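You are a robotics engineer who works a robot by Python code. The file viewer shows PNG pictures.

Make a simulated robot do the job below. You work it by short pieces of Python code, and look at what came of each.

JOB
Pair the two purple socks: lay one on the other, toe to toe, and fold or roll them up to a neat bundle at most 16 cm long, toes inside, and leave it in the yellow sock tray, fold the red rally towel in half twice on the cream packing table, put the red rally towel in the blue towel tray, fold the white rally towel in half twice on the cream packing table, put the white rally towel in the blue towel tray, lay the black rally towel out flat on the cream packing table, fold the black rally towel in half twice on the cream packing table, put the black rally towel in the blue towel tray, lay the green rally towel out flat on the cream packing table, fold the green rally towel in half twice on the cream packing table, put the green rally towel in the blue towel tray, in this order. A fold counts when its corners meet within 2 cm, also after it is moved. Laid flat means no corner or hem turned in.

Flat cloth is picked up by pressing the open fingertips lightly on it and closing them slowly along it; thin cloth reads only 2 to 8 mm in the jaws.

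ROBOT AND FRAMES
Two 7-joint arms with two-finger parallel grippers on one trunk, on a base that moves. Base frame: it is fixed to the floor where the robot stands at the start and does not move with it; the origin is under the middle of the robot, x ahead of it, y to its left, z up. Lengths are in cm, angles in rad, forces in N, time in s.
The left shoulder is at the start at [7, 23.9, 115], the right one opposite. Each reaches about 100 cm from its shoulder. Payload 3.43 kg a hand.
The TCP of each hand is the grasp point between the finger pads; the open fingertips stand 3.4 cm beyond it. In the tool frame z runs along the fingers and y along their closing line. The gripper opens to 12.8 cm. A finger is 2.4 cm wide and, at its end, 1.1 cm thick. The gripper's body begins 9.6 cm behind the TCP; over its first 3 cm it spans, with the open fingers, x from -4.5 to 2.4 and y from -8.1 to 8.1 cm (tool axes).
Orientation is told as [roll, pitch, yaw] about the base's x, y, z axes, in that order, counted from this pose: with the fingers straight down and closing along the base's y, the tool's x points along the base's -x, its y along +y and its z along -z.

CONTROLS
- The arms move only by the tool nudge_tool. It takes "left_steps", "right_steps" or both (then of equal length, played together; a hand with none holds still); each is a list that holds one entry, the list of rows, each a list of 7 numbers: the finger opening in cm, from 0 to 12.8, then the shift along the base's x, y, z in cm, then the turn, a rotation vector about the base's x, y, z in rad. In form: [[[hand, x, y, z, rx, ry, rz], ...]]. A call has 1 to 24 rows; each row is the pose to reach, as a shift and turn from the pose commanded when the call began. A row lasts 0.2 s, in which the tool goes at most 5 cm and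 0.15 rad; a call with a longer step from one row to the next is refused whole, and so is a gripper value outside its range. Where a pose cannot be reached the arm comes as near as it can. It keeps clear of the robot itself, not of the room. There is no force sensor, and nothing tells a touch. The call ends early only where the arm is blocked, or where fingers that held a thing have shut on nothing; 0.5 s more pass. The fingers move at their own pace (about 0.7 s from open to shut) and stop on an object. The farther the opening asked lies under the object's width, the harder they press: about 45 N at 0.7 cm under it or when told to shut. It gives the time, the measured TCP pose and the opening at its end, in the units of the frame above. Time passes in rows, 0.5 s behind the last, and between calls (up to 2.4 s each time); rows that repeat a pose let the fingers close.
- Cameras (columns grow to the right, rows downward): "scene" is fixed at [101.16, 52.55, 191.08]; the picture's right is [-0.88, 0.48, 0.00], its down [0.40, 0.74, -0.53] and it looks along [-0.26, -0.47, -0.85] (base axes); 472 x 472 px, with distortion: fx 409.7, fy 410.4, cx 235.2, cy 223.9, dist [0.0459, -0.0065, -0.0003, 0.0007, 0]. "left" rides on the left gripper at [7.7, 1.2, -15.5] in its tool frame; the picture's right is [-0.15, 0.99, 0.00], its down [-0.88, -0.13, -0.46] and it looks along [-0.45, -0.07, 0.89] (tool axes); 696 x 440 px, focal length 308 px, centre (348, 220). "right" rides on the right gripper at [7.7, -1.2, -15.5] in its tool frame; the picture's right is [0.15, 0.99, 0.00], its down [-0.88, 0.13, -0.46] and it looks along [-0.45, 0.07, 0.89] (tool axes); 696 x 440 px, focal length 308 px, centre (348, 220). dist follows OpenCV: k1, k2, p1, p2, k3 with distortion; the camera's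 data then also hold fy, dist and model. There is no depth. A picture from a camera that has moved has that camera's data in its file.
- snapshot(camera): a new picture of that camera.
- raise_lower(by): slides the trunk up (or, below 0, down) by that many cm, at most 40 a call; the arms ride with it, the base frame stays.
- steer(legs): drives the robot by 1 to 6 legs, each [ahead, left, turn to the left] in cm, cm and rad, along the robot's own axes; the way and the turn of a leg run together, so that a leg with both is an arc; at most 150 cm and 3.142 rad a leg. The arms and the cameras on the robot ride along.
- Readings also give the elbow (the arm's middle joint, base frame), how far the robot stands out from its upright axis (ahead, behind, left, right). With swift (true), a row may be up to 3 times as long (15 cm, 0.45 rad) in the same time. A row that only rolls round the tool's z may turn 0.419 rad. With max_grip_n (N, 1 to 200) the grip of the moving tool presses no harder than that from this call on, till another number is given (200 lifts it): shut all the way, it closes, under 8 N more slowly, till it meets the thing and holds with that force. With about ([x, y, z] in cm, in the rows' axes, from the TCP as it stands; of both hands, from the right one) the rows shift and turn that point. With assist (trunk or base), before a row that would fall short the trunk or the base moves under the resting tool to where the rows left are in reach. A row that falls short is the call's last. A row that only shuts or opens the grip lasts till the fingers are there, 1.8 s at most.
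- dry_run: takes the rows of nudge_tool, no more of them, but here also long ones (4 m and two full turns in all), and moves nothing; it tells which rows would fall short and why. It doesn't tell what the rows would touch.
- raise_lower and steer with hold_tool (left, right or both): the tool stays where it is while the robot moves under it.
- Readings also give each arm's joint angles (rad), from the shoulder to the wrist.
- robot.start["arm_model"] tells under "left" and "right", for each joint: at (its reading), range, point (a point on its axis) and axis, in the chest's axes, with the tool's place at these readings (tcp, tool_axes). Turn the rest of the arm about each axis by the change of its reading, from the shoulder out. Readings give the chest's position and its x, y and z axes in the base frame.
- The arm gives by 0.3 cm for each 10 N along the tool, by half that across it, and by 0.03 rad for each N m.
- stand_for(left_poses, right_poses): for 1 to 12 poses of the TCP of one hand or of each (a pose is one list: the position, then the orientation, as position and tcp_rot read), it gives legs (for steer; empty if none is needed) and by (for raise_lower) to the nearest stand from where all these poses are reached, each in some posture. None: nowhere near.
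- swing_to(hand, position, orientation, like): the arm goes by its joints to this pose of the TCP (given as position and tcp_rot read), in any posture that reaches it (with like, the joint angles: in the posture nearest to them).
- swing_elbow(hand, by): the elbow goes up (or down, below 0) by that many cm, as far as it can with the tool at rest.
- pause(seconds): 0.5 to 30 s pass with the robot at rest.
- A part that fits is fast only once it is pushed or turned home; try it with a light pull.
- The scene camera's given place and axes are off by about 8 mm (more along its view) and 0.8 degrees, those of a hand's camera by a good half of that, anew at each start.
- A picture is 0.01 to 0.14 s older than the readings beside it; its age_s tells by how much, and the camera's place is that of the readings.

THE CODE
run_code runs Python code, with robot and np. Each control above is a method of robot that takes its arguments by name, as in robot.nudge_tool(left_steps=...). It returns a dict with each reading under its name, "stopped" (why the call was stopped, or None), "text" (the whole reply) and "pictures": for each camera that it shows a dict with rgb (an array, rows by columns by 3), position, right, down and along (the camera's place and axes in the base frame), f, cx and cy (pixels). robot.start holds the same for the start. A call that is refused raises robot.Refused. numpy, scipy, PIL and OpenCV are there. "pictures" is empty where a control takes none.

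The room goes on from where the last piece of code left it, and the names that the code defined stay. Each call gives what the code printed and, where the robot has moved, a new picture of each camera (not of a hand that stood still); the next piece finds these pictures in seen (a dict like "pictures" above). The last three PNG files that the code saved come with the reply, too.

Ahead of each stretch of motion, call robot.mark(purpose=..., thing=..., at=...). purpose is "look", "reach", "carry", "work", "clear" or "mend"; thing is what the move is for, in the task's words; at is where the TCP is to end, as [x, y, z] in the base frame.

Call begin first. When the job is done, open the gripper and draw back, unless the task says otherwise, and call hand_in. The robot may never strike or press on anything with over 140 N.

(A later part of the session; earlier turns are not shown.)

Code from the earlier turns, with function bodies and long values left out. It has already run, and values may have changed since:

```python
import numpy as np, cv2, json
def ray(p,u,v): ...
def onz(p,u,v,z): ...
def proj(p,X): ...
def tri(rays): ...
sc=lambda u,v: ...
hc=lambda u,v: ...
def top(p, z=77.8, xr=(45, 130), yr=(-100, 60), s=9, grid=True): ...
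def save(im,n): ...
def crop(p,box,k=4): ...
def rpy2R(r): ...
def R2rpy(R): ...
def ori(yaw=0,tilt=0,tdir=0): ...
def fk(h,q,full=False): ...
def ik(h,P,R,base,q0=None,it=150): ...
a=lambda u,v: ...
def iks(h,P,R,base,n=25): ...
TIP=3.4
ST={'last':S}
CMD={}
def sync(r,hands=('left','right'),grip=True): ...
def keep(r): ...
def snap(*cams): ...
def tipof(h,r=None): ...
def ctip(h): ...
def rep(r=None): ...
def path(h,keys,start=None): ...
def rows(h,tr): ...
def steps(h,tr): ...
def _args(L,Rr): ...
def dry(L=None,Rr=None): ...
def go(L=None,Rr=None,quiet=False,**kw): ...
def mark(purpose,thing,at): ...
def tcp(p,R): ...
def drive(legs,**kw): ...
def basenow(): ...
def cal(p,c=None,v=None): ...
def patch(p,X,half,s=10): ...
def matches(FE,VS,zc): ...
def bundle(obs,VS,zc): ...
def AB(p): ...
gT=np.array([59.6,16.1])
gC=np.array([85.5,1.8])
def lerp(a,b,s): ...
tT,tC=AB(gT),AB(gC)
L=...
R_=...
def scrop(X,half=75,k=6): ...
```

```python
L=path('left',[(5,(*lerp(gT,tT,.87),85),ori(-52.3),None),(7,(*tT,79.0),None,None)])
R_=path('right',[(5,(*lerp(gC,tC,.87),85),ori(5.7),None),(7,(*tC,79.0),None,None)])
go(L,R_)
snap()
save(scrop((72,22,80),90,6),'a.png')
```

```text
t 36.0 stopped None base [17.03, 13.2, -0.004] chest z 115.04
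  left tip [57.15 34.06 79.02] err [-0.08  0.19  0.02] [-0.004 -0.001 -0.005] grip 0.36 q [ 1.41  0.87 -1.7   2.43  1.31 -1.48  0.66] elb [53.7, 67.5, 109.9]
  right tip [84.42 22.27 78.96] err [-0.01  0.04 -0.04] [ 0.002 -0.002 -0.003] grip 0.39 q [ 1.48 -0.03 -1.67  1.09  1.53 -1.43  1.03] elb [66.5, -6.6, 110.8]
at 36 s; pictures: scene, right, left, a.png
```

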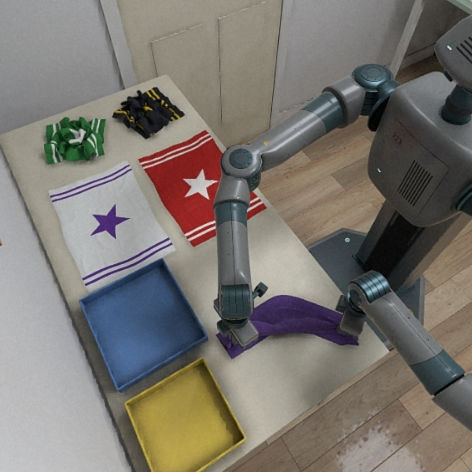

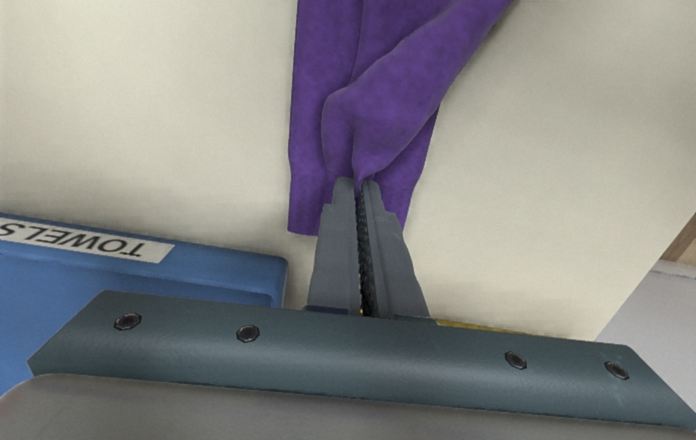

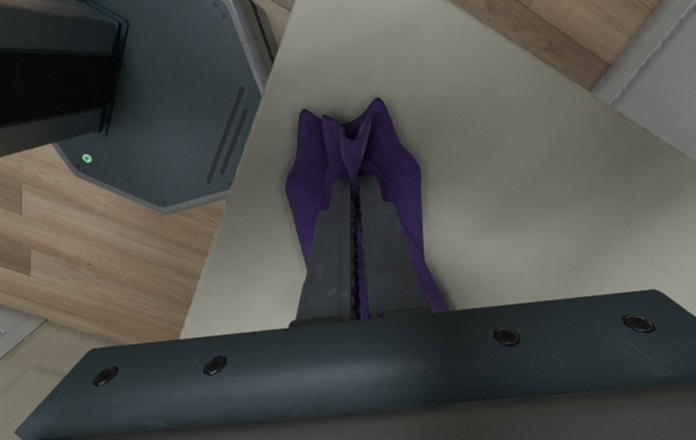

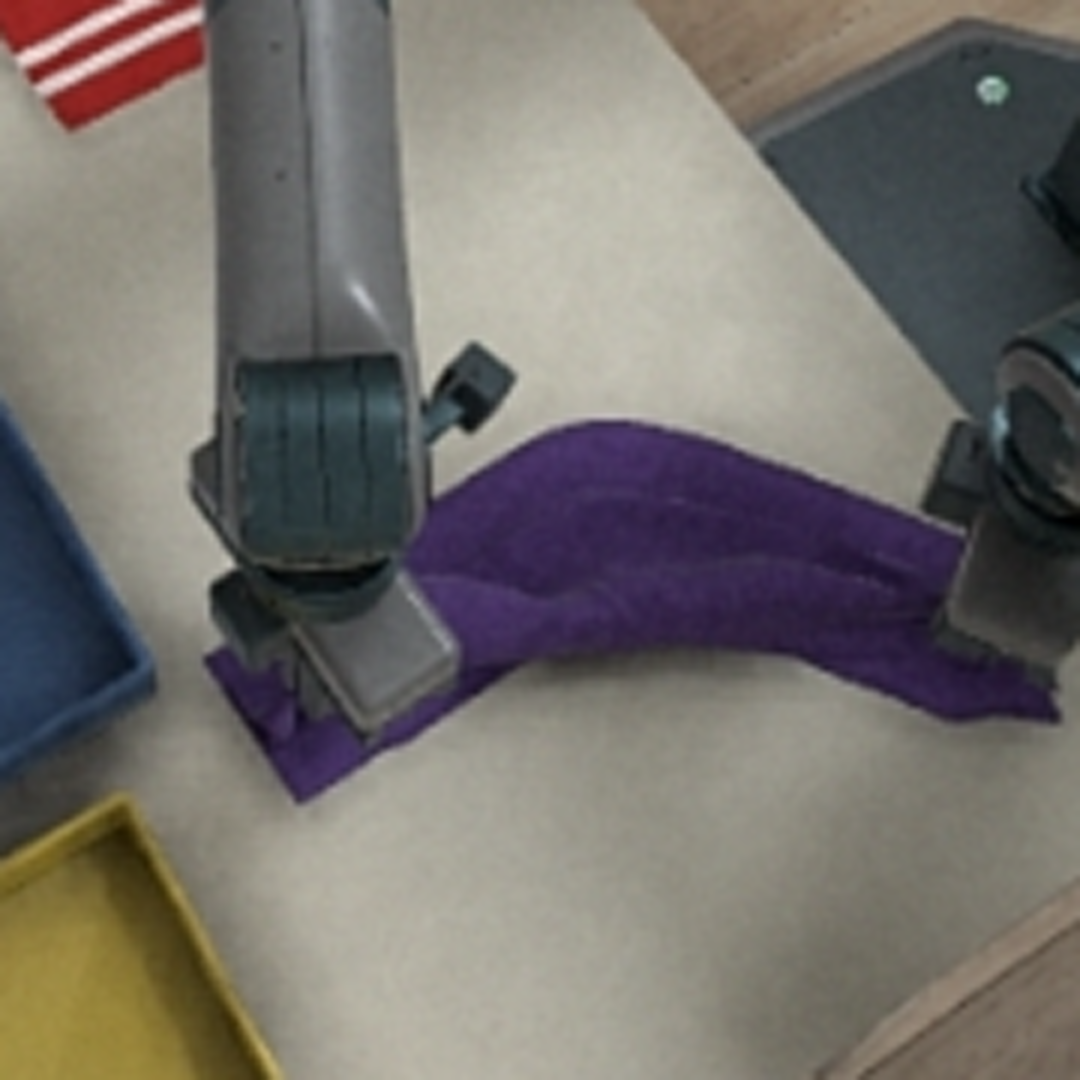

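```python
mark('clear','right purple sock',tcp((*tT,86),ori(-52.3)))
L=path('left',[(2,(*tT,78.6),None,1.3),(4,(*tT,78.65),None,5.2),(2,(*tT,78.9),None,5.4),(4,(*tT,86),None,None)])
R_=path('right',[(2,(*tC,78.6),None,1.3),(4,(*tC,78.65),None,5.2),(2,(*tC,78.9),None,5.4),(4,(*tC,86),None,None)])
go(L,R_)
snap()
save(scrop((72,22,80),90,6),'a.png')
```

```text
t 39.3 stopped None base [17.03, 13.2, -0.004] chest z 115.14
  left tip [57.19 34.   86.07] err [-0.04  0.14  0.07] [-0.006  0.001 -0.003] grip 5.46 q [ 1.54  0.88 -1.6   2.46  1.51 -1.55  0.67] elb [53.9, 67.7, 114.11]
  right tip [84.45 22.21 85.97] err [ 0.04 -0.   -0.03] [-0.002  0.004  0.004] grip 5.46 q [ 1.57 -0.02 -1.63  1.11  1.6  -1.52  1.03] elb [66.7, -6.9, 115.0]
at 39 s; pictures: scene, right, left, a.png
```

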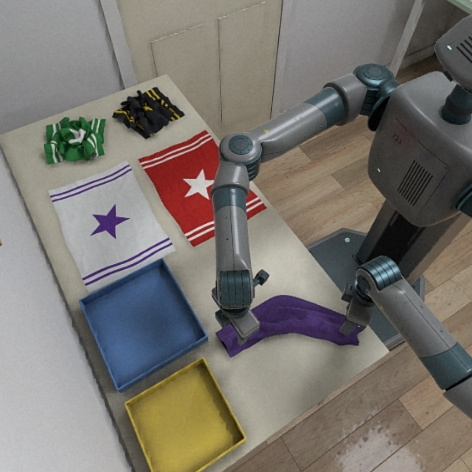

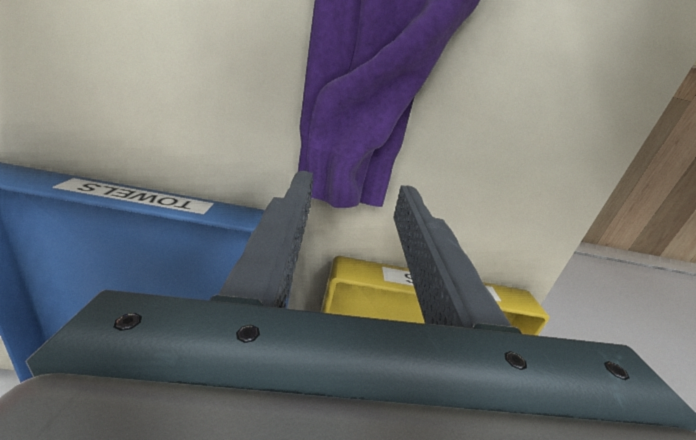

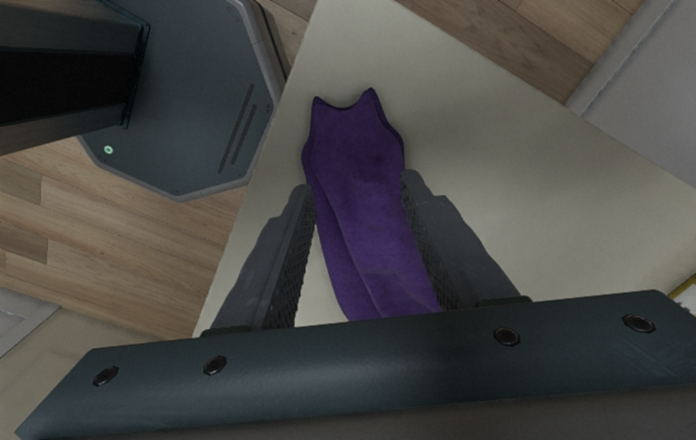

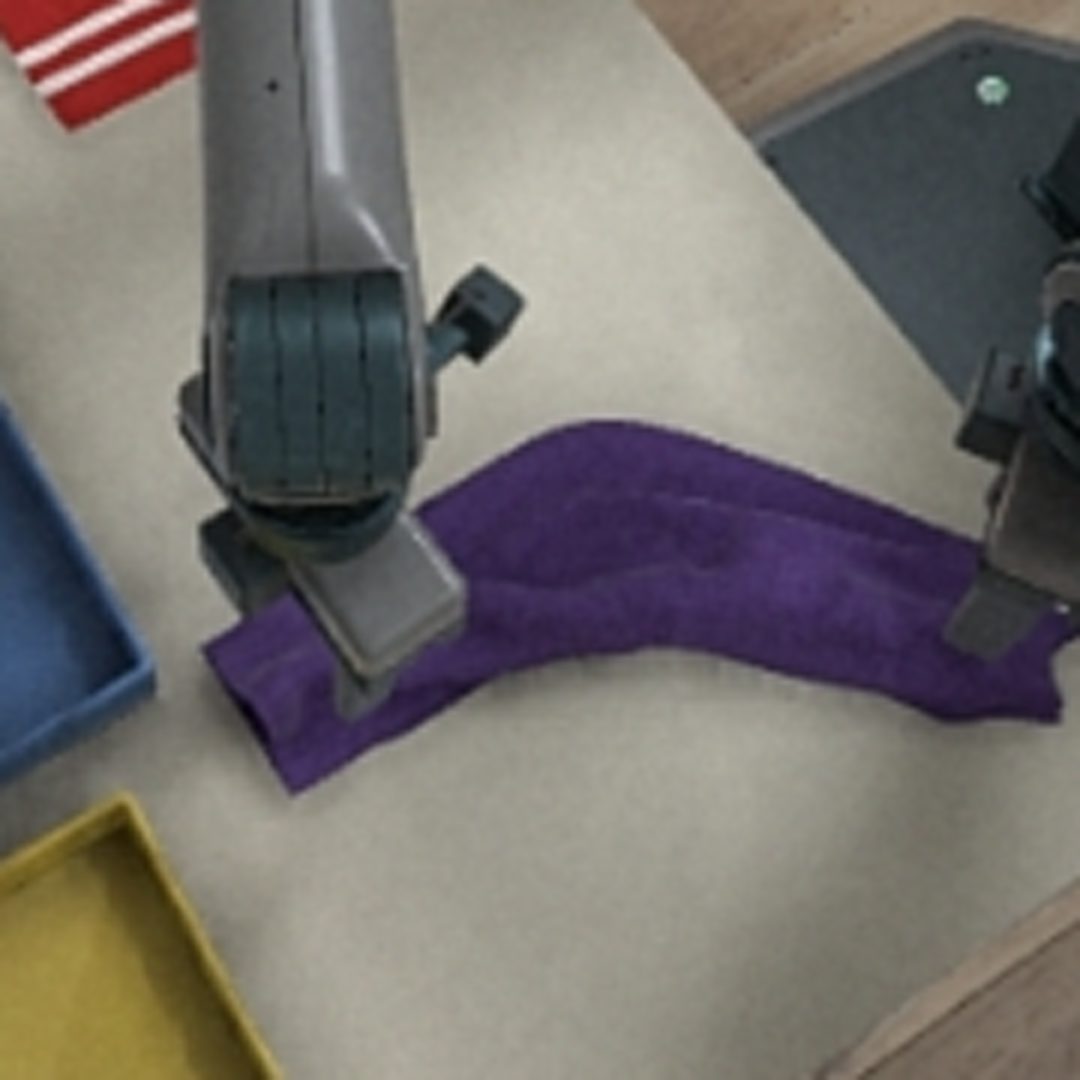

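```python
box=dict(xr=(48,96),yr=(10,46),s=16)
def enh(im,g=0.6): return (255*(im/255.)**g).astype(np.uint8)
save(enh(np.hstack([top(cal(ST[c]),79,**box) for c in ('scene','left','right')])),'a.png')
save(enh(np.hstack([crop(ST['left'],(250,60,490,330),3),crop(ST['right'],(260,0,500,270),3)])),'b.png')
```

```text
at 39 s; pictures: a.png, b.png
```

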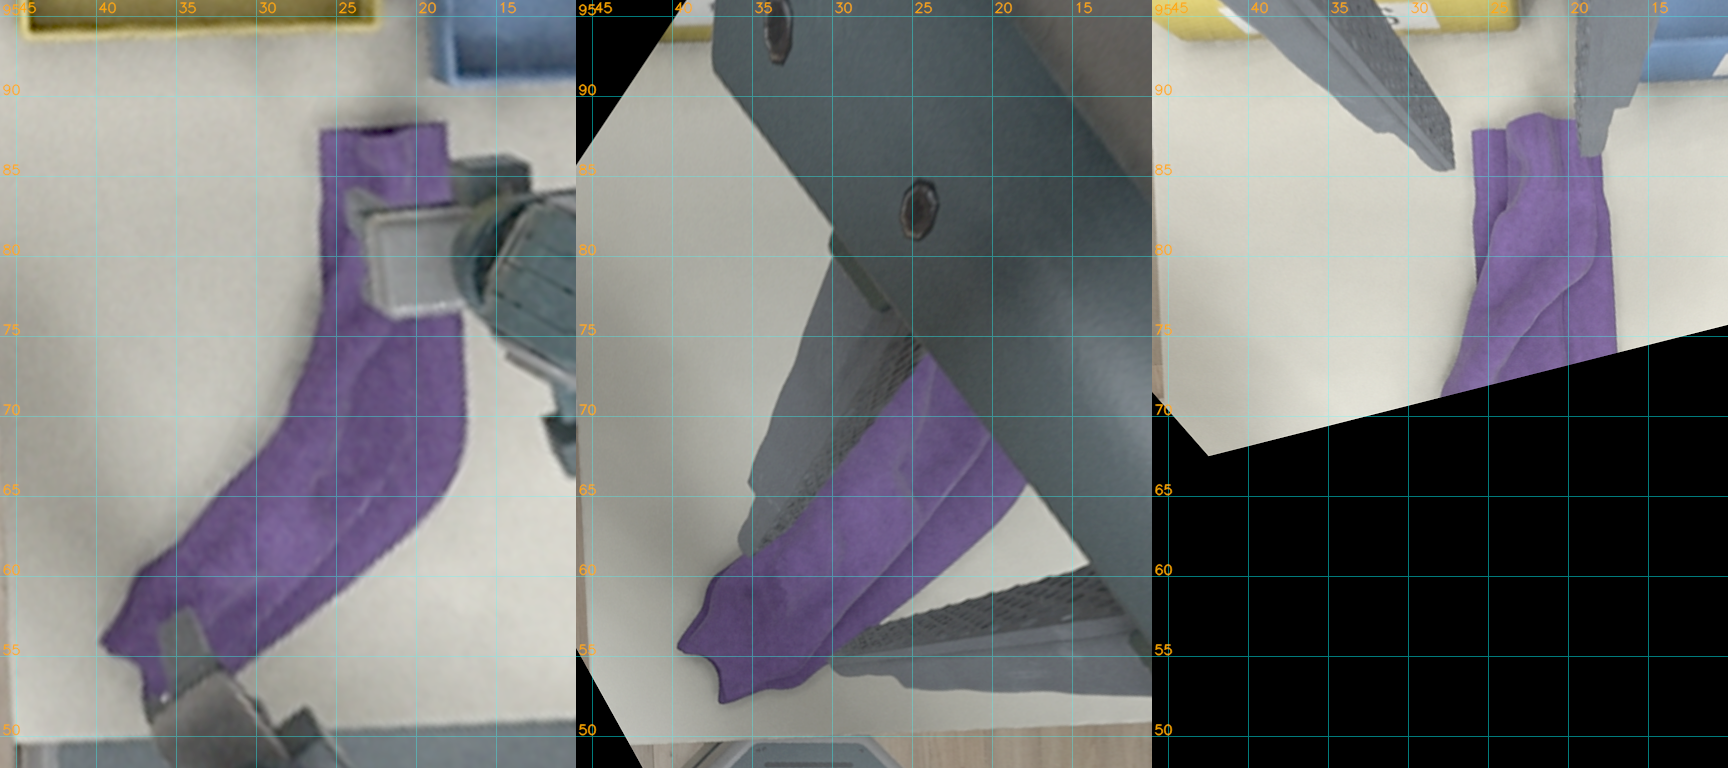

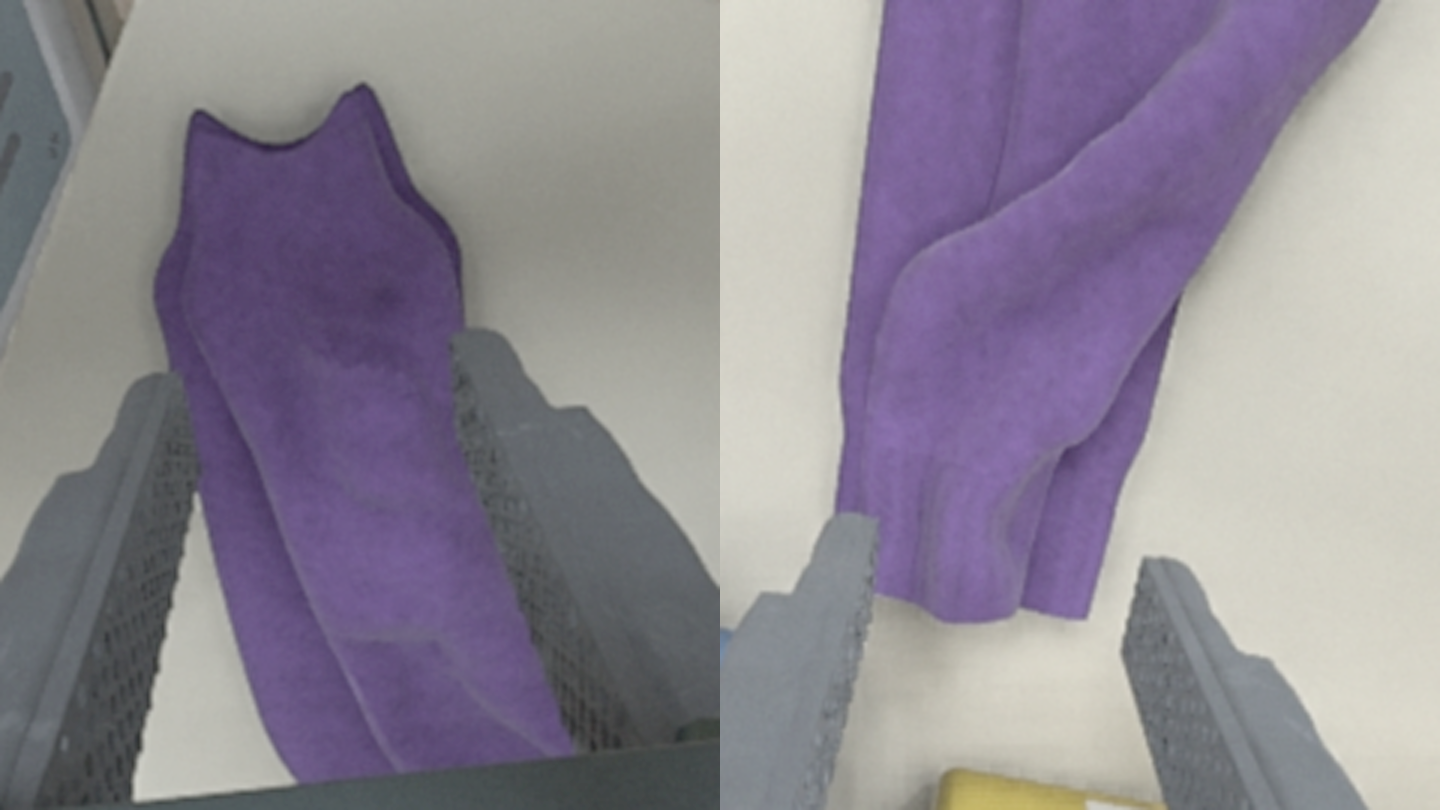

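```python
dF=np.array([np.cos(np.radians(-52.5)),np.sin(np.radians(-52.5))])  # from the toe toward the heel
toe=np.array([53.65,38.45])
gl=toe+dF*2.9
L=path('left',[(12,(*(gl-dF*2),86),ori(37.5),6.0)])
R_=path('right',[(6,(71,21.9,83),ori(-10),0.0),(4,(70.5,21.9,78.7),None,None),(1,None,None,None),(6,(69.7,18.6,78.7),None,None),(5,(70,16,86),None,None)])
dry(L,R_)
mark('work','purple socks: smooth the upper one onto the lower',tcp((69.7,18.6,78.7),ori(-10)))
go(L,R_)
snap()
save(enh(np.hstack([top(cal(ST[c]),79,**box) for c in ('scene','left','right')])),'a.png')
```

```text
dry 22 {'left': (np.float64(0.41), 0.131), 'right': (np.float64(3.4), 0.046)} left hand would fall short: row 10, 11, 12, 13, 14, 15, 16, 17, 18, 19, 20, 21, 22 (row 10: joint 4 at its end (1 is at the shoulder); short by 0.6 cm and 0.122 rad; the last pose is in reach with the trunk moved by -10.0 cm; with assist the robot looks for a place from which the rows are in reach)
!! t: 41.9
left_position: [55.12, 36.94, 89.43]
left_tcp_rot: [-0.002, 0.007, 0.26]
left_grip_width: 5.76
left_joint angles: [1.529, 0.972, -1.59, 2.519, 1.517, -1.557, 1.808]
left_elbow: [50.8, 70.4, 113.8]
left hand out of reach, approached as far as the arm can: row 10 (row 10: joint 4 at its end (1 is at the shoulder); short by 0.6 cm and 0.122 rad)
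right_position: [70.49, 21.97, 82.05]
right_tcp_rot: [-0.005, 0.0, -0.176]
right_grip_width: 0.0
right_joint angles: [1.489, 0.082, -1.716, 1.637, 1.475, -1.429, 1.745]
right_elbow: [66.7, -11.3, 111.1]
left joints allow a turn about the tool's z of: [4.712, -1.222]
right joints allow a turn about the tool's z of: [1.222, -4.712]
trunk travel left (down, up): [-63.1, 30.9]
robot x, y, heading: [17.03, 13.2, -0.004]
stands out: [59.0, 30.0, 65.0, 31.0]
chest position: [17.42, 13.12, 115.0]
chest axes: [[1.0, -0.0003, -0.0039], [0.0003, 1.0, -0.0016], [0.0039, 0.0016, 1.0]]
t 41.9 stopped None base [17.03, 13.2, -0.004] chest z 115.0
  left tip [55.1  36.93 86.03] err [ 0.92 -0.8   0.03] [-0.005  0.005 -0.394] grip 5.76 q [ 1.53  0.97 -1.59  2.52  1.52 -1.56  1.81] elb [50.8, 70.4, 113.8]
  right tip [70.49 21.95 78.65] err [ 0.49  5.97 -7.35] [-0.005  0.001 -0.001] grip 0.0 q [ 1.49  0.08 -1.72  1.64  1.48 -1.43  1.74] elb [66.7, -11.3, 111.1]
Traceback (most recent call last):
  File "code18", line 9, in <module>
    go(L,R_)
    ~~^^^^^^
  File "code7", line 67, in go
    print('!!',r['text']);rep(r);raise RuntimeError('stopped/off: %s %.1f'%(r['stopped'],off))
                                 ^^^^^^^^^^^^^^^^^^^^^^^^^^^^^^^^^^^^^^^^^^^^^^^^^^^^^^^^^^^^^
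RuntimeError: stopped/off: None 9.5
at 42 s; pictures: scene, right, left
```

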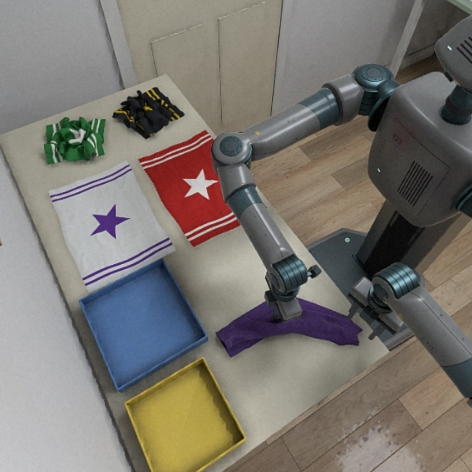

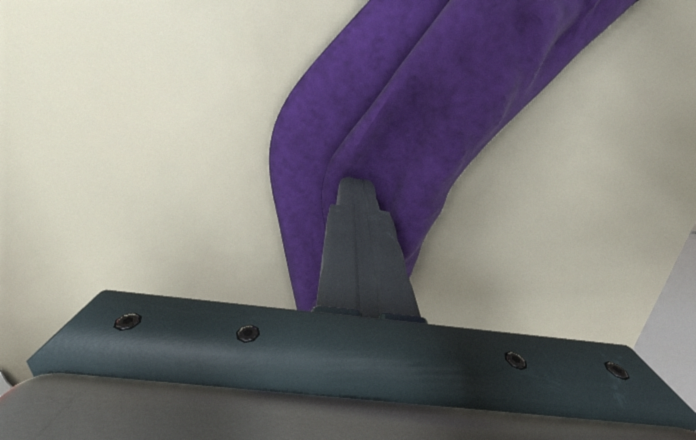

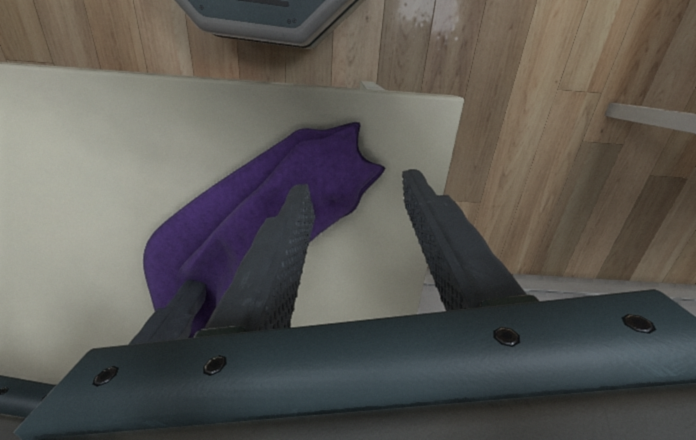

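```python
def go(L=None,Rr=None,quiet=False,check=True,**kw):
    tr,n=_args(L,Rr)
    for h,t in tr.items():
        a,b=steps(h,t);assert kw.get('swift') or (a<=5 and b<=.15),(h,a,b)
    k=int(np.ceil(n/24));m=int(np.ceil(n/k))
    if check:
        idx=list(range(n-1,-1,-k))[::-1]
        d=robot.dry_run(**{h+'_steps':[rows(h,[t[i] for i in idx])] for h,t in tr.items()})
        if 'every row is in reach' not in d['text']: raise RuntimeError('dry: '+d['text'])
    for i in range(0,n,m):
        r=robot.nudge_tool(**{h+'_steps':[rows(h,t[i:i+m])] for h,t in tr.items()},**kw)
        for h,t in tr.items():
            p,R,g=t[i:i+m][-1];CMD[h]=[p-TIP*R[:,2],R,g]
        keep(r)
        off=max(np.linalg.norm(np.array(r[h+'_position'])-CMD[h][0]) for h in tr)
        if r['stopped'] or off>1.5 or 'out of reach' in r['text']:
            print('!!',r['text']);rep(r);raise RuntimeError('stopped/off: %s %.1f'%(r['stopped'],off))
    if not quiet: rep(r)
    return r
sync(ST['last'],('left',));CMD['right']=[tcp((70.5,21.9,78.7),ori(-10)),ori(-10),0.0]
R_=path('right',[(6,(69.7,18.6,78.7),None,None),(5,(70,15,87),None,None)])
go(None,R_)
snap()
save(enh(np.hstack([top(cal(ST[c]),79,**box) for c in ('scene','left','right')])),'a.png')
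dry(path('left',[(4,(*gl,82),ori(37.5),6.0),(3,(*gl,78.2),None,None)]))
```

```text
t 44.7 stopped None base [17.03, 13.2, -0.004] chest z 114.95
  left tip [55.11 36.89 86.03] err [ 0.01 -0.04  0.  ] [-0.    -0.    -0.002] grip 5.76 q [ 1.53  0.97 -1.59  2.52  1.52 -1.56  1.81] elb [50.8, 70.4, 113.8]
  right tip [70.01 14.98 87.04] err [ 0.01 -0.01  0.04] [-0.003  0.001 -0.001] grip 0.0 q [ 1.61  0.25 -1.64  1.82  1.59 -1.5   1.74] elb [66.2, -18.6, 116.6]
dry 7 {'left': (np.float64(1.35), 0.099)} every row is in reach
at 45 s; pictures: scene, right, a.png
```

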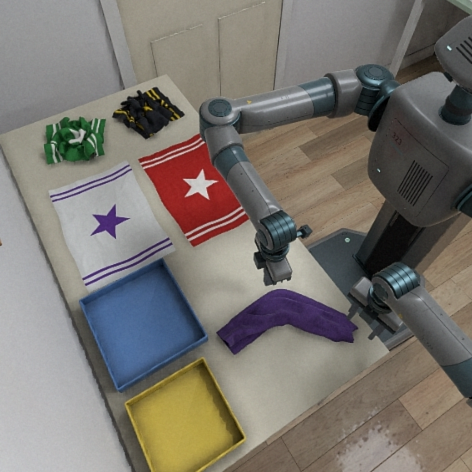

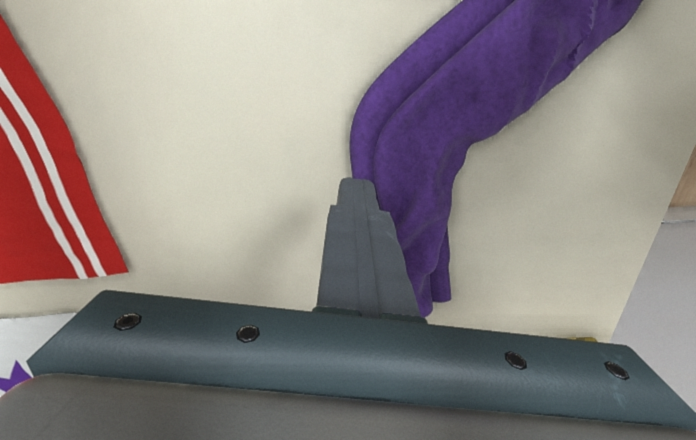

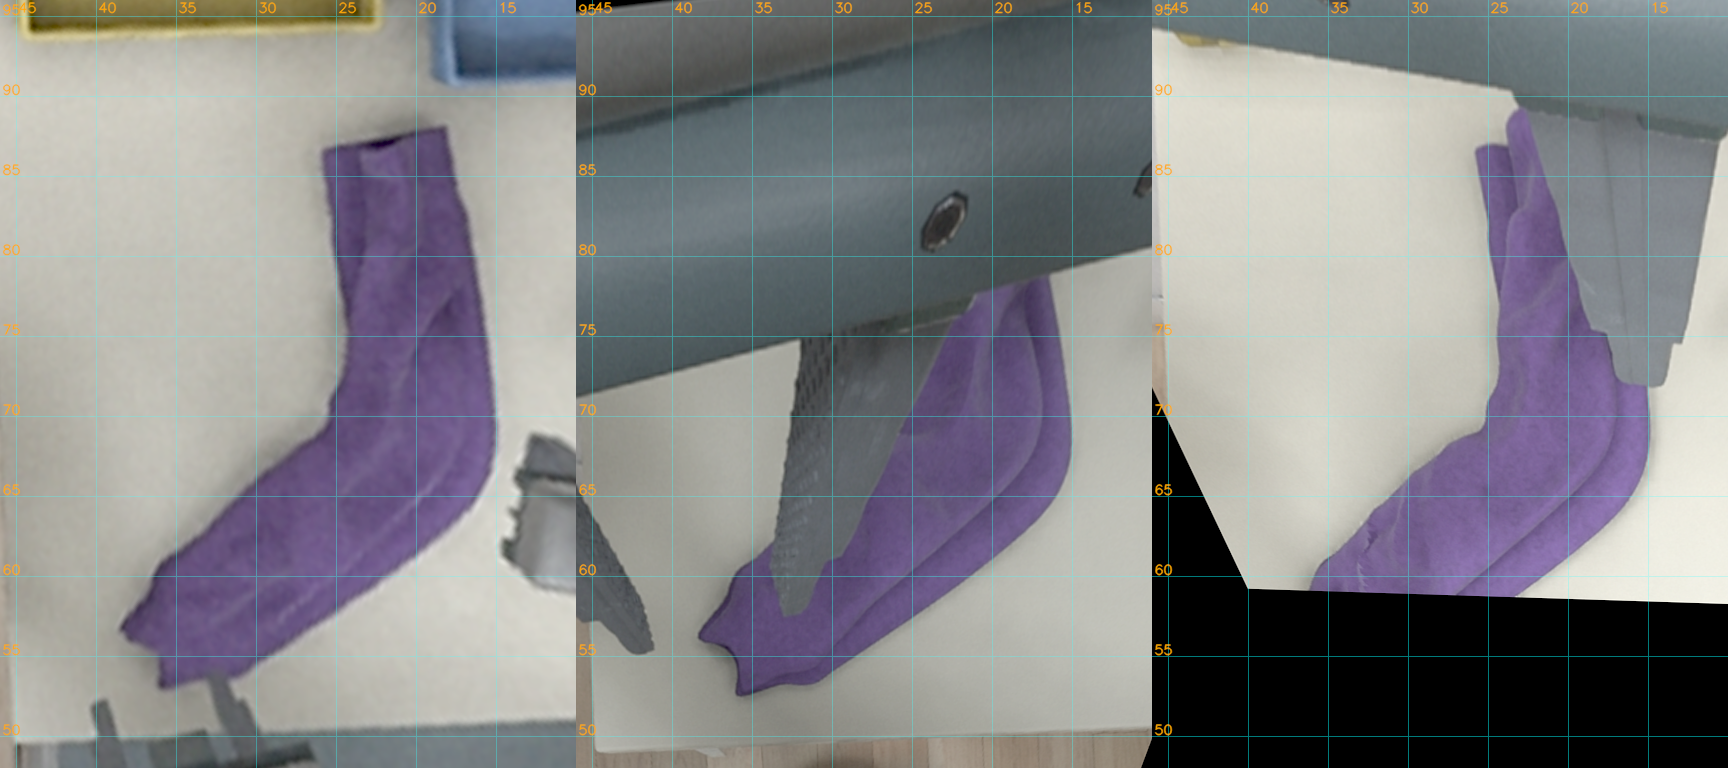

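```python
def hd(a): return np.array([np.cos(np.radians(a)),np.sin(np.radians(a))])
toe=np.array([54.5,37.2]);dF=hd(-52)
sF=lambda s,z:(*(toe+dF*s),z)
L=path('left',[(5,sF(2.6,82),ori(38),5.6),(4,sF(2.6,78.1),None,None)])
L+=path('left',[(9,sF(5.1,78.1),None,0.6),(3,None,None,0.0)],start=L[-1])
R_=path('right',[(10,(70,-14,93),ori(0),None)])
mark('reach','purple socks, both toes',tcp(sF(5.1,78.1),ori(38)))
go(L,R_)
snap()
save(enh(np.hstack([crop(ST['left'],(210,60,490,330),3),cv2.resize(scrop((60,30,80),45,9),(810,810))])),'a.png')
```

```text
t 50.5 stopped None base [17.03, 13.2, -0.004] chest z 115.03
  left tip [57.7  33.01 78.39] err [ 0.06 -0.16  0.29] [-0.003  0.     0.005] grip 0.36 q [ 1.37  0.84 -1.66  2.4   1.3  -1.5   2.24] elb [54.2, 66.7, 108.5]
  right tip [ 70.01 -14.05  92.99] err [ 0.02 -0.06 -0.01] [ 0.004  0.002 -0.   ] grip 0.0 q [ 1.7   0.92 -1.6   2.05  1.68 -1.6   1.13] elb [52.3, -43.1, 118.8]
at 50 s; pictures: scene, right, left, a.png
```

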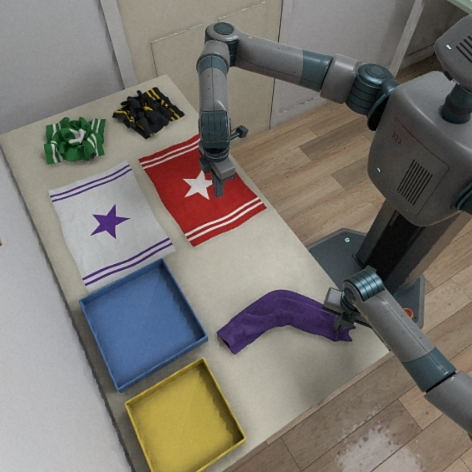

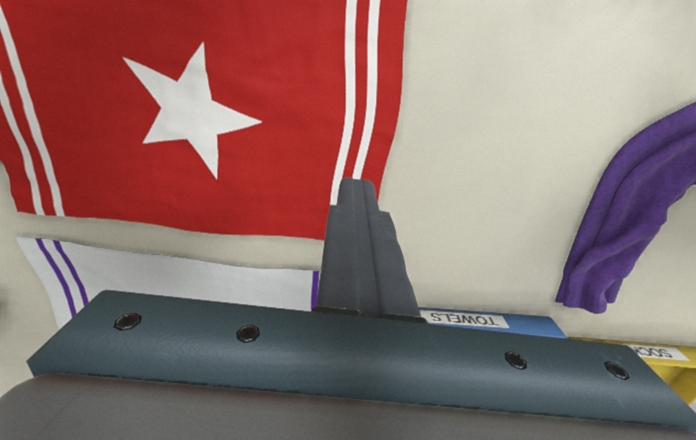

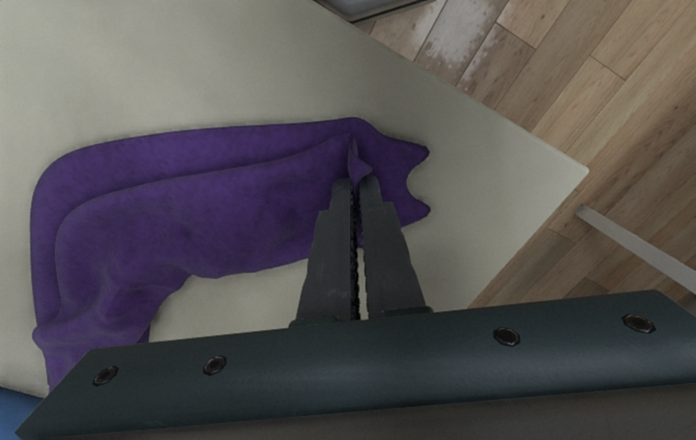

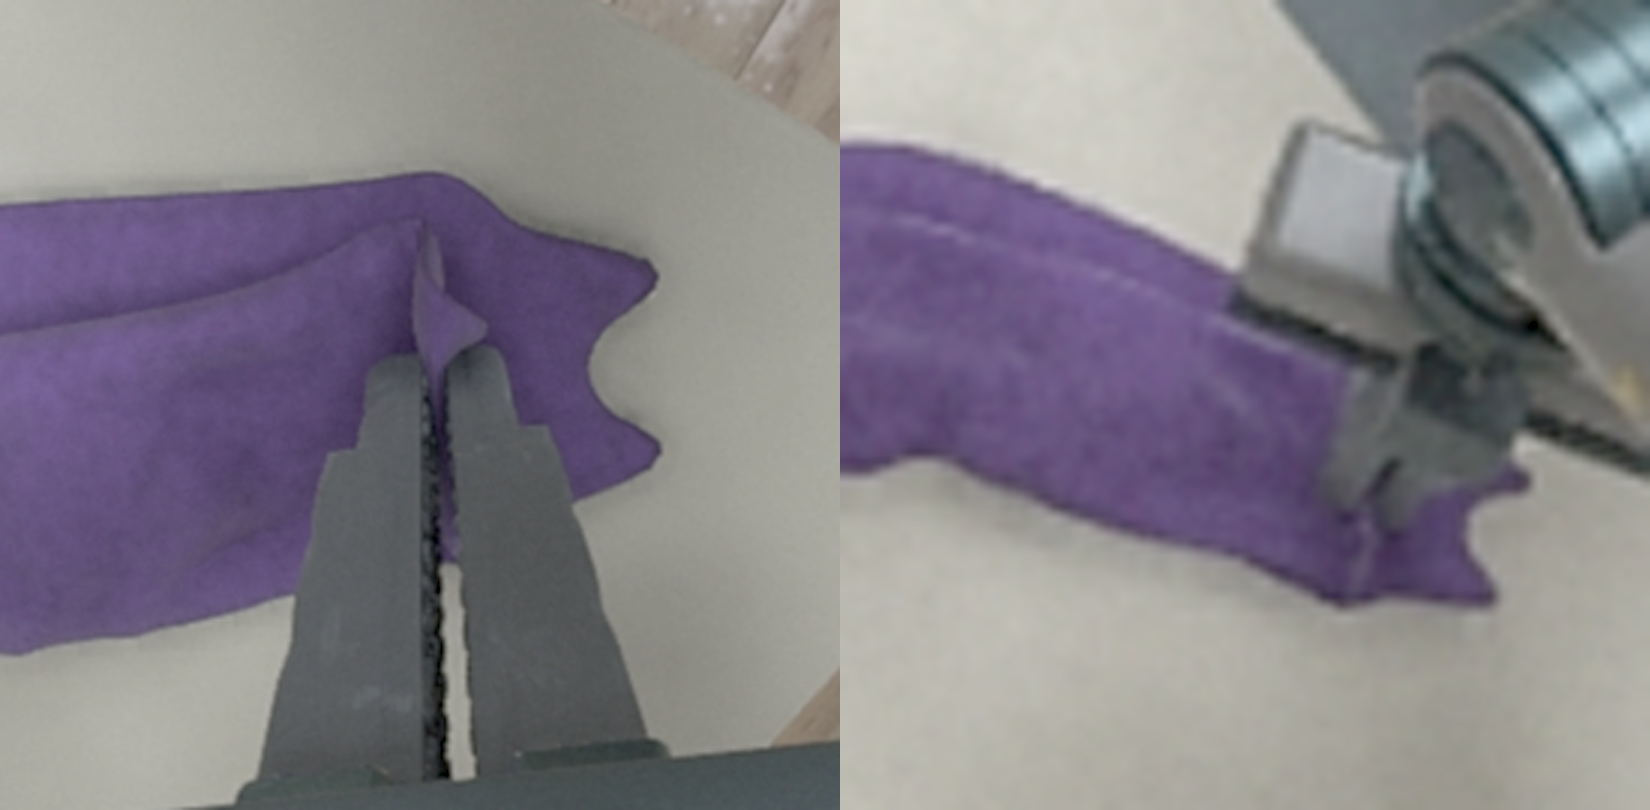

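```python
ZT=78.05
def edge_pose(inner,dh,yaw,g,dz,press=.25,zt=None,phimax=10):
    d=hd(dh);phi=min(np.degrees(np.arctan(dz/(g+1.1))),phimax)
    z=(ZT if zt is None else zt)-press+(g/2+1.1)*np.sin(np.radians(phi))
    return np.array([*(np.array(inner[:2])-d*g/2),z]),ori(yaw,phi,dh),g
def edge_close(inner,dh,yaw,g0,dz,n=9,gend=.6,**kw):
    tr=[edge_pose(inner,dh,yaw,g,dz,**kw) for g in np.linspace(g0,gend,n+1)[1:]]
    p,R,_=tr[-1];return tr+[(p,R,0.)]*2
inner=toe+dF*5.4
p0,R0_,g0=edge_pose(inner,-52,38,6.4,.55)
L=path('left',[(6,sF(5.4-3.2,78.45),None,6.4),(2,p0,R0_,6.4),(1,None,None,None)])
mark('mend','purple socks, both toes',tcp(sF(5.1,78.1),ori(38)))
go(L)
snap('left');a1=crop(ST['left'],(210,60,490,330),3)
go(edge_close(inner,-52,38,6.4,.55,n=10))
snap()
save(enh(np.hstack([a1,crop(ST['left'],(210,60,490,330),3)])),'a.png')
```

```text
t 52.4 stopped None base [17.03, 13.2, -0.004] chest z 115.03
  left tip [55.84 35.34 78.3 ] err [-0.   -0.14  0.18] [0.006 0.004 0.005] grip 6.39 q [ 1.34  0.96 -1.66  2.49  1.22 -1.45  2.22] elb [50.3, 70.2, 108.5]
  right tip [ 70.01 -13.96  93.04] err [0.02 0.03 0.04] [ 0.002  0.002 -0.   ] grip 0.0 q [ 1.71  0.92 -1.6   2.05  1.68 -1.6   1.13] elb [52.4, -43.0, 118.8]
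t 55.2 stopped None base [17.03, 13.2, -0.004] chest z 115.03
  left tip [57.68 33.   78.32] err [ 0.04 -0.18  0.28] [-0.002  0.001  0.002] grip 0.57 q [ 1.31  0.96 -1.63  2.48  1.15 -1.38  2.21] elb [50.1, 70.2, 107.7]
  right tip [ 70.02 -13.97  93.01] err [0.03 0.02 0.01] [ 0.002  0.002 -0.   ] grip 0.0 q [ 1.7   0.92 -1.6   2.05  1.68 -1.6   1.13] elb [52.4, -43.0, 118.8]
at 55 s; pictures: scene, left, a.png
```

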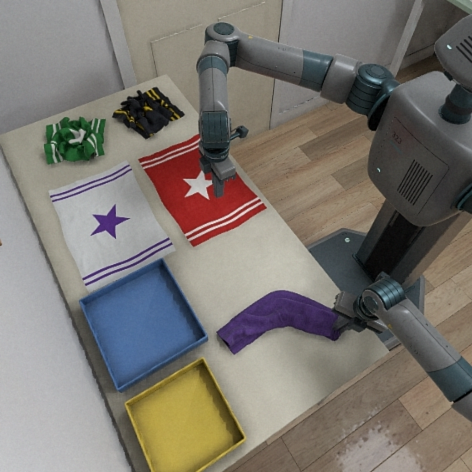

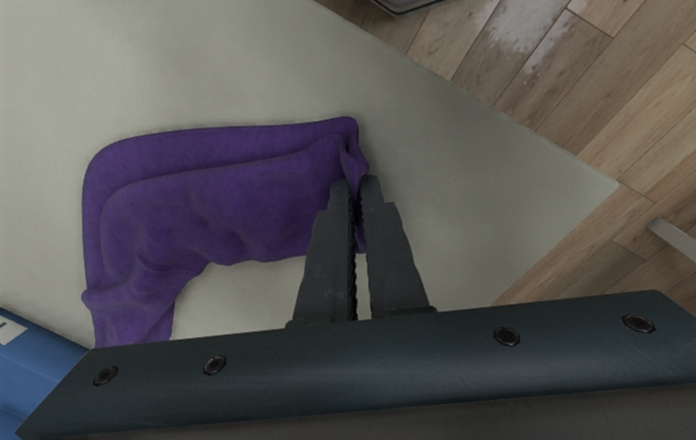

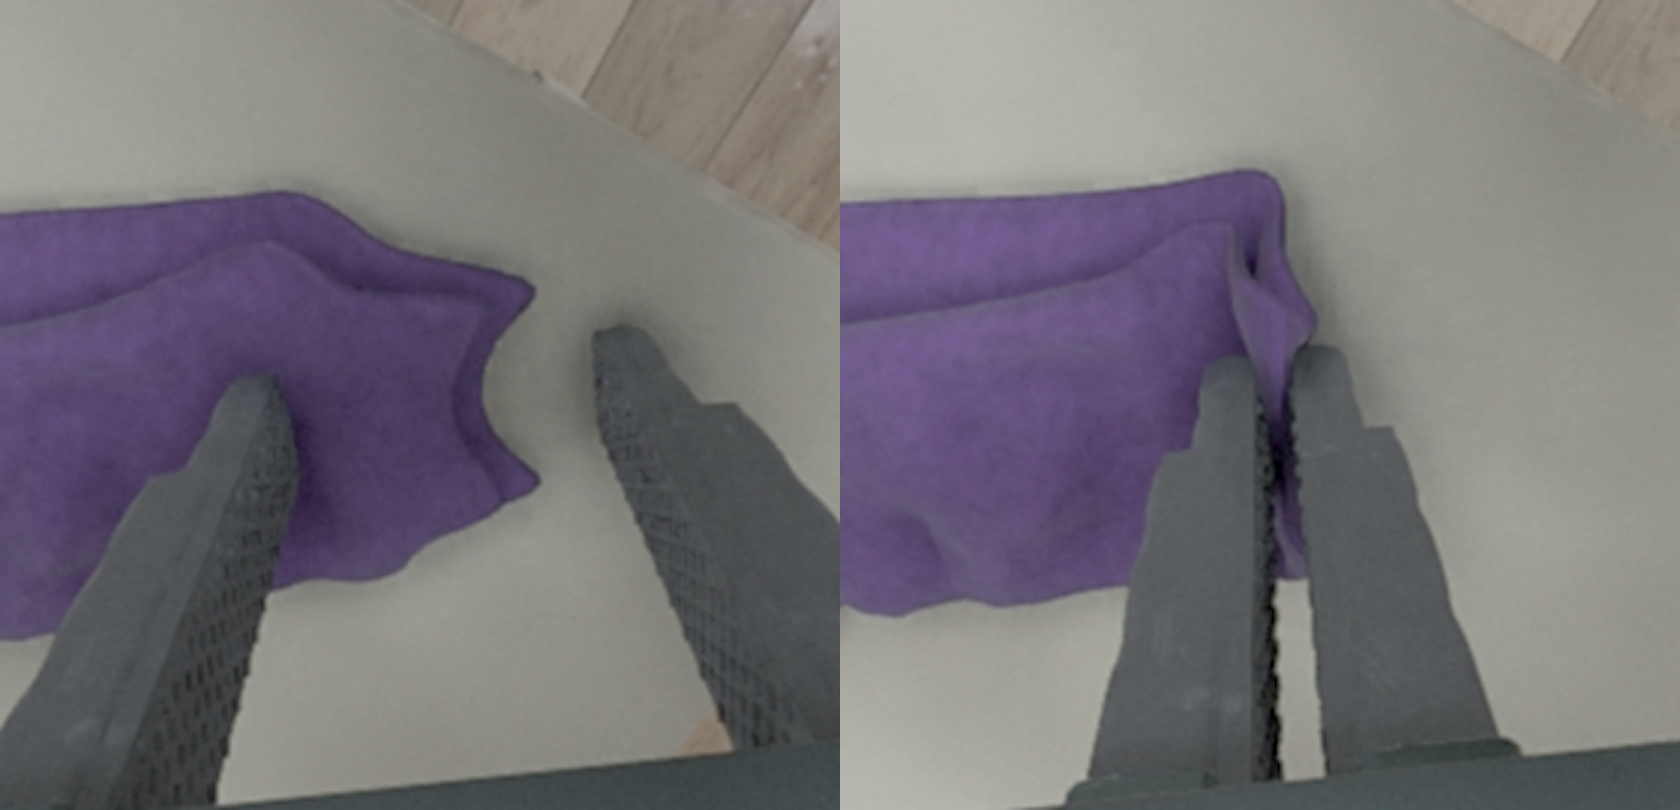

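```python
oF=lambda t:ori(38,t,128)
L=path('left',[(4,sF(6.6,82),oF(8),None),(4,sF(10.5,83.6),oF(26),None),(4,sF(14.0,82.3),oF(42),None),(3,sF(15.0,80.6),oF(45),None)])
mark('work','purple socks: fold the toes in',tcp(sF(15,80.6),oF(45)))
go(L)
snap()
save(enh(np.hstack([crop(ST['left'],(210,60,490,330),3),cv2.resize(scrop((64,26,80),45,9),(810,810))])),'a.png')
```

```text
t 59.5 stopped None base [17.03, 13.2, -0.004] chest z 115.07
  left tip [63.72 25.29 80.59] err [-0.02 -0.1  -0.01] [ 0.001  0.001 -0.   ] grip 0.51 q [ 1.63  0.11 -2.09  1.55  2.   -1.77  2.01] elb [66.9, 38.9, 116.1]
  right tip [ 70.04 -14.06  92.98] err [ 0.05 -0.07 -0.02] [ 0.004  0.002 -0.   ] grip 0.0 q [ 1.71  0.92 -1.61  2.05  1.68 -1.6   1.13] elb [52.3, -43.0, 119.0]
at 59 s; pictures: scene, left, a.png
```

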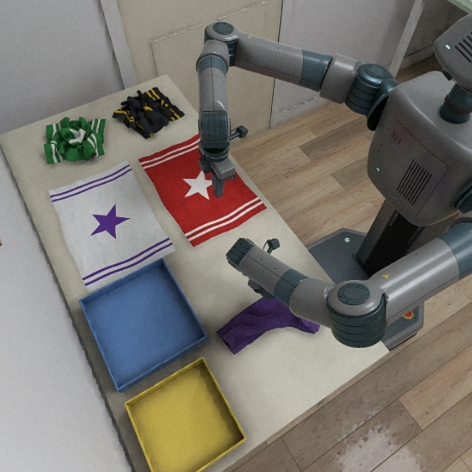

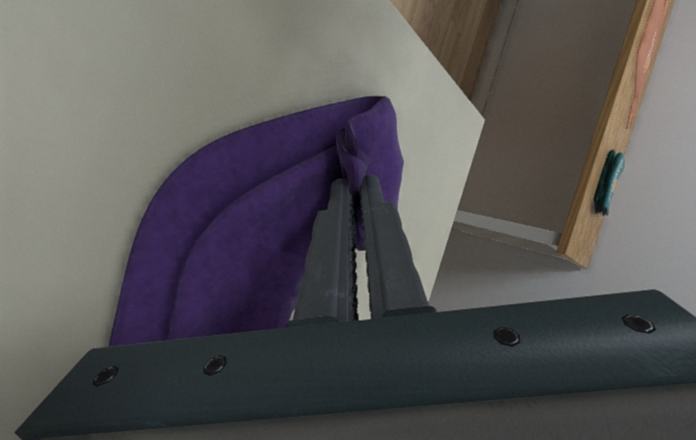

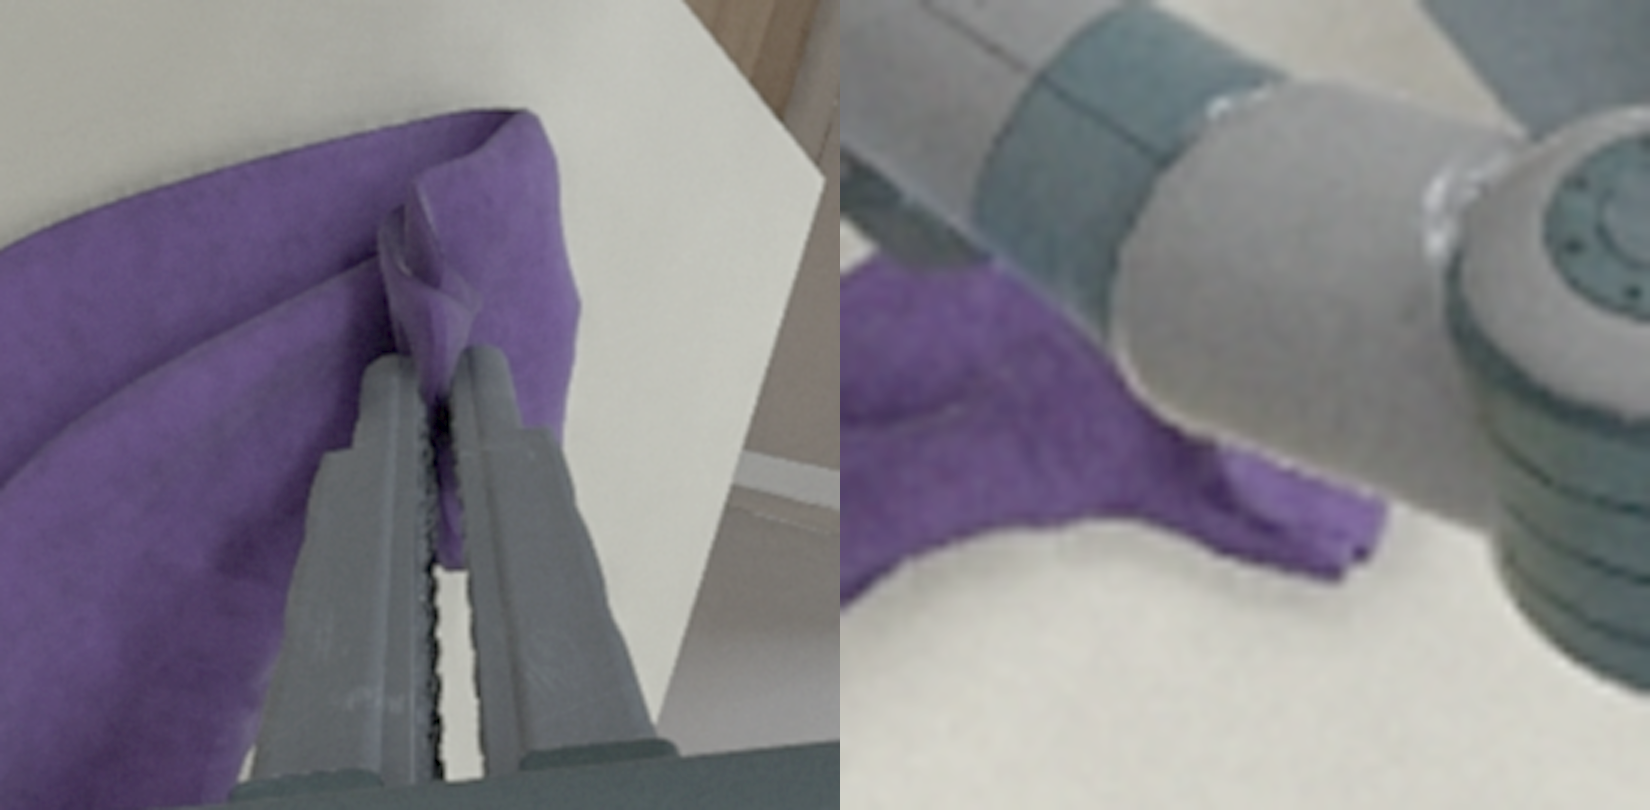

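```python
L=path('left',[(3,sF(15.3,81.2),None,2.6),(4,sF(18.5,84.3),oF(40),3.6),(3,sF(17,87.5),oF(22),5),(4,sF(12,87.5),oF(0),6.4)])
mark('clear','purple socks',tcp(sF(12,87.5),oF(0)))
go(L)
snap()
save(enh(np.hstack([crop(ST['left'],(210,60,490,330),3),cv2.resize(scrop((64,26,80),45,9),(810,810))])),'a.png')
save(enh(np.hstack([top(cal(ST[c]),79.3,**box) for c in ('scene','left','right')])),'b.png')
```

```text
t 62.9 stopped None base [17.02, 13.21, -0.004] chest z 114.93
  left tip [61.88 27.73 87.51] err [ 0.   -0.02  0.01] [ 0.002  0.004 -0.002] grip 6.36 q [ 1.84  0.65 -1.91  2.28  1.62 -1.31  2.26] elb [59.0, 60.3, 123.4]
  right tip [ 70.07 -14.03  92.97] err [ 0.08 -0.04 -0.03] [ 0.004  0.002 -0.   ] grip 0.0 q [ 1.71  0.92 -1.61  2.05  1.68 -1.6   1.13] elb [52.3, -43.0, 118.89]
at 63 s; pictures: scene, left, a.png, b.png
```

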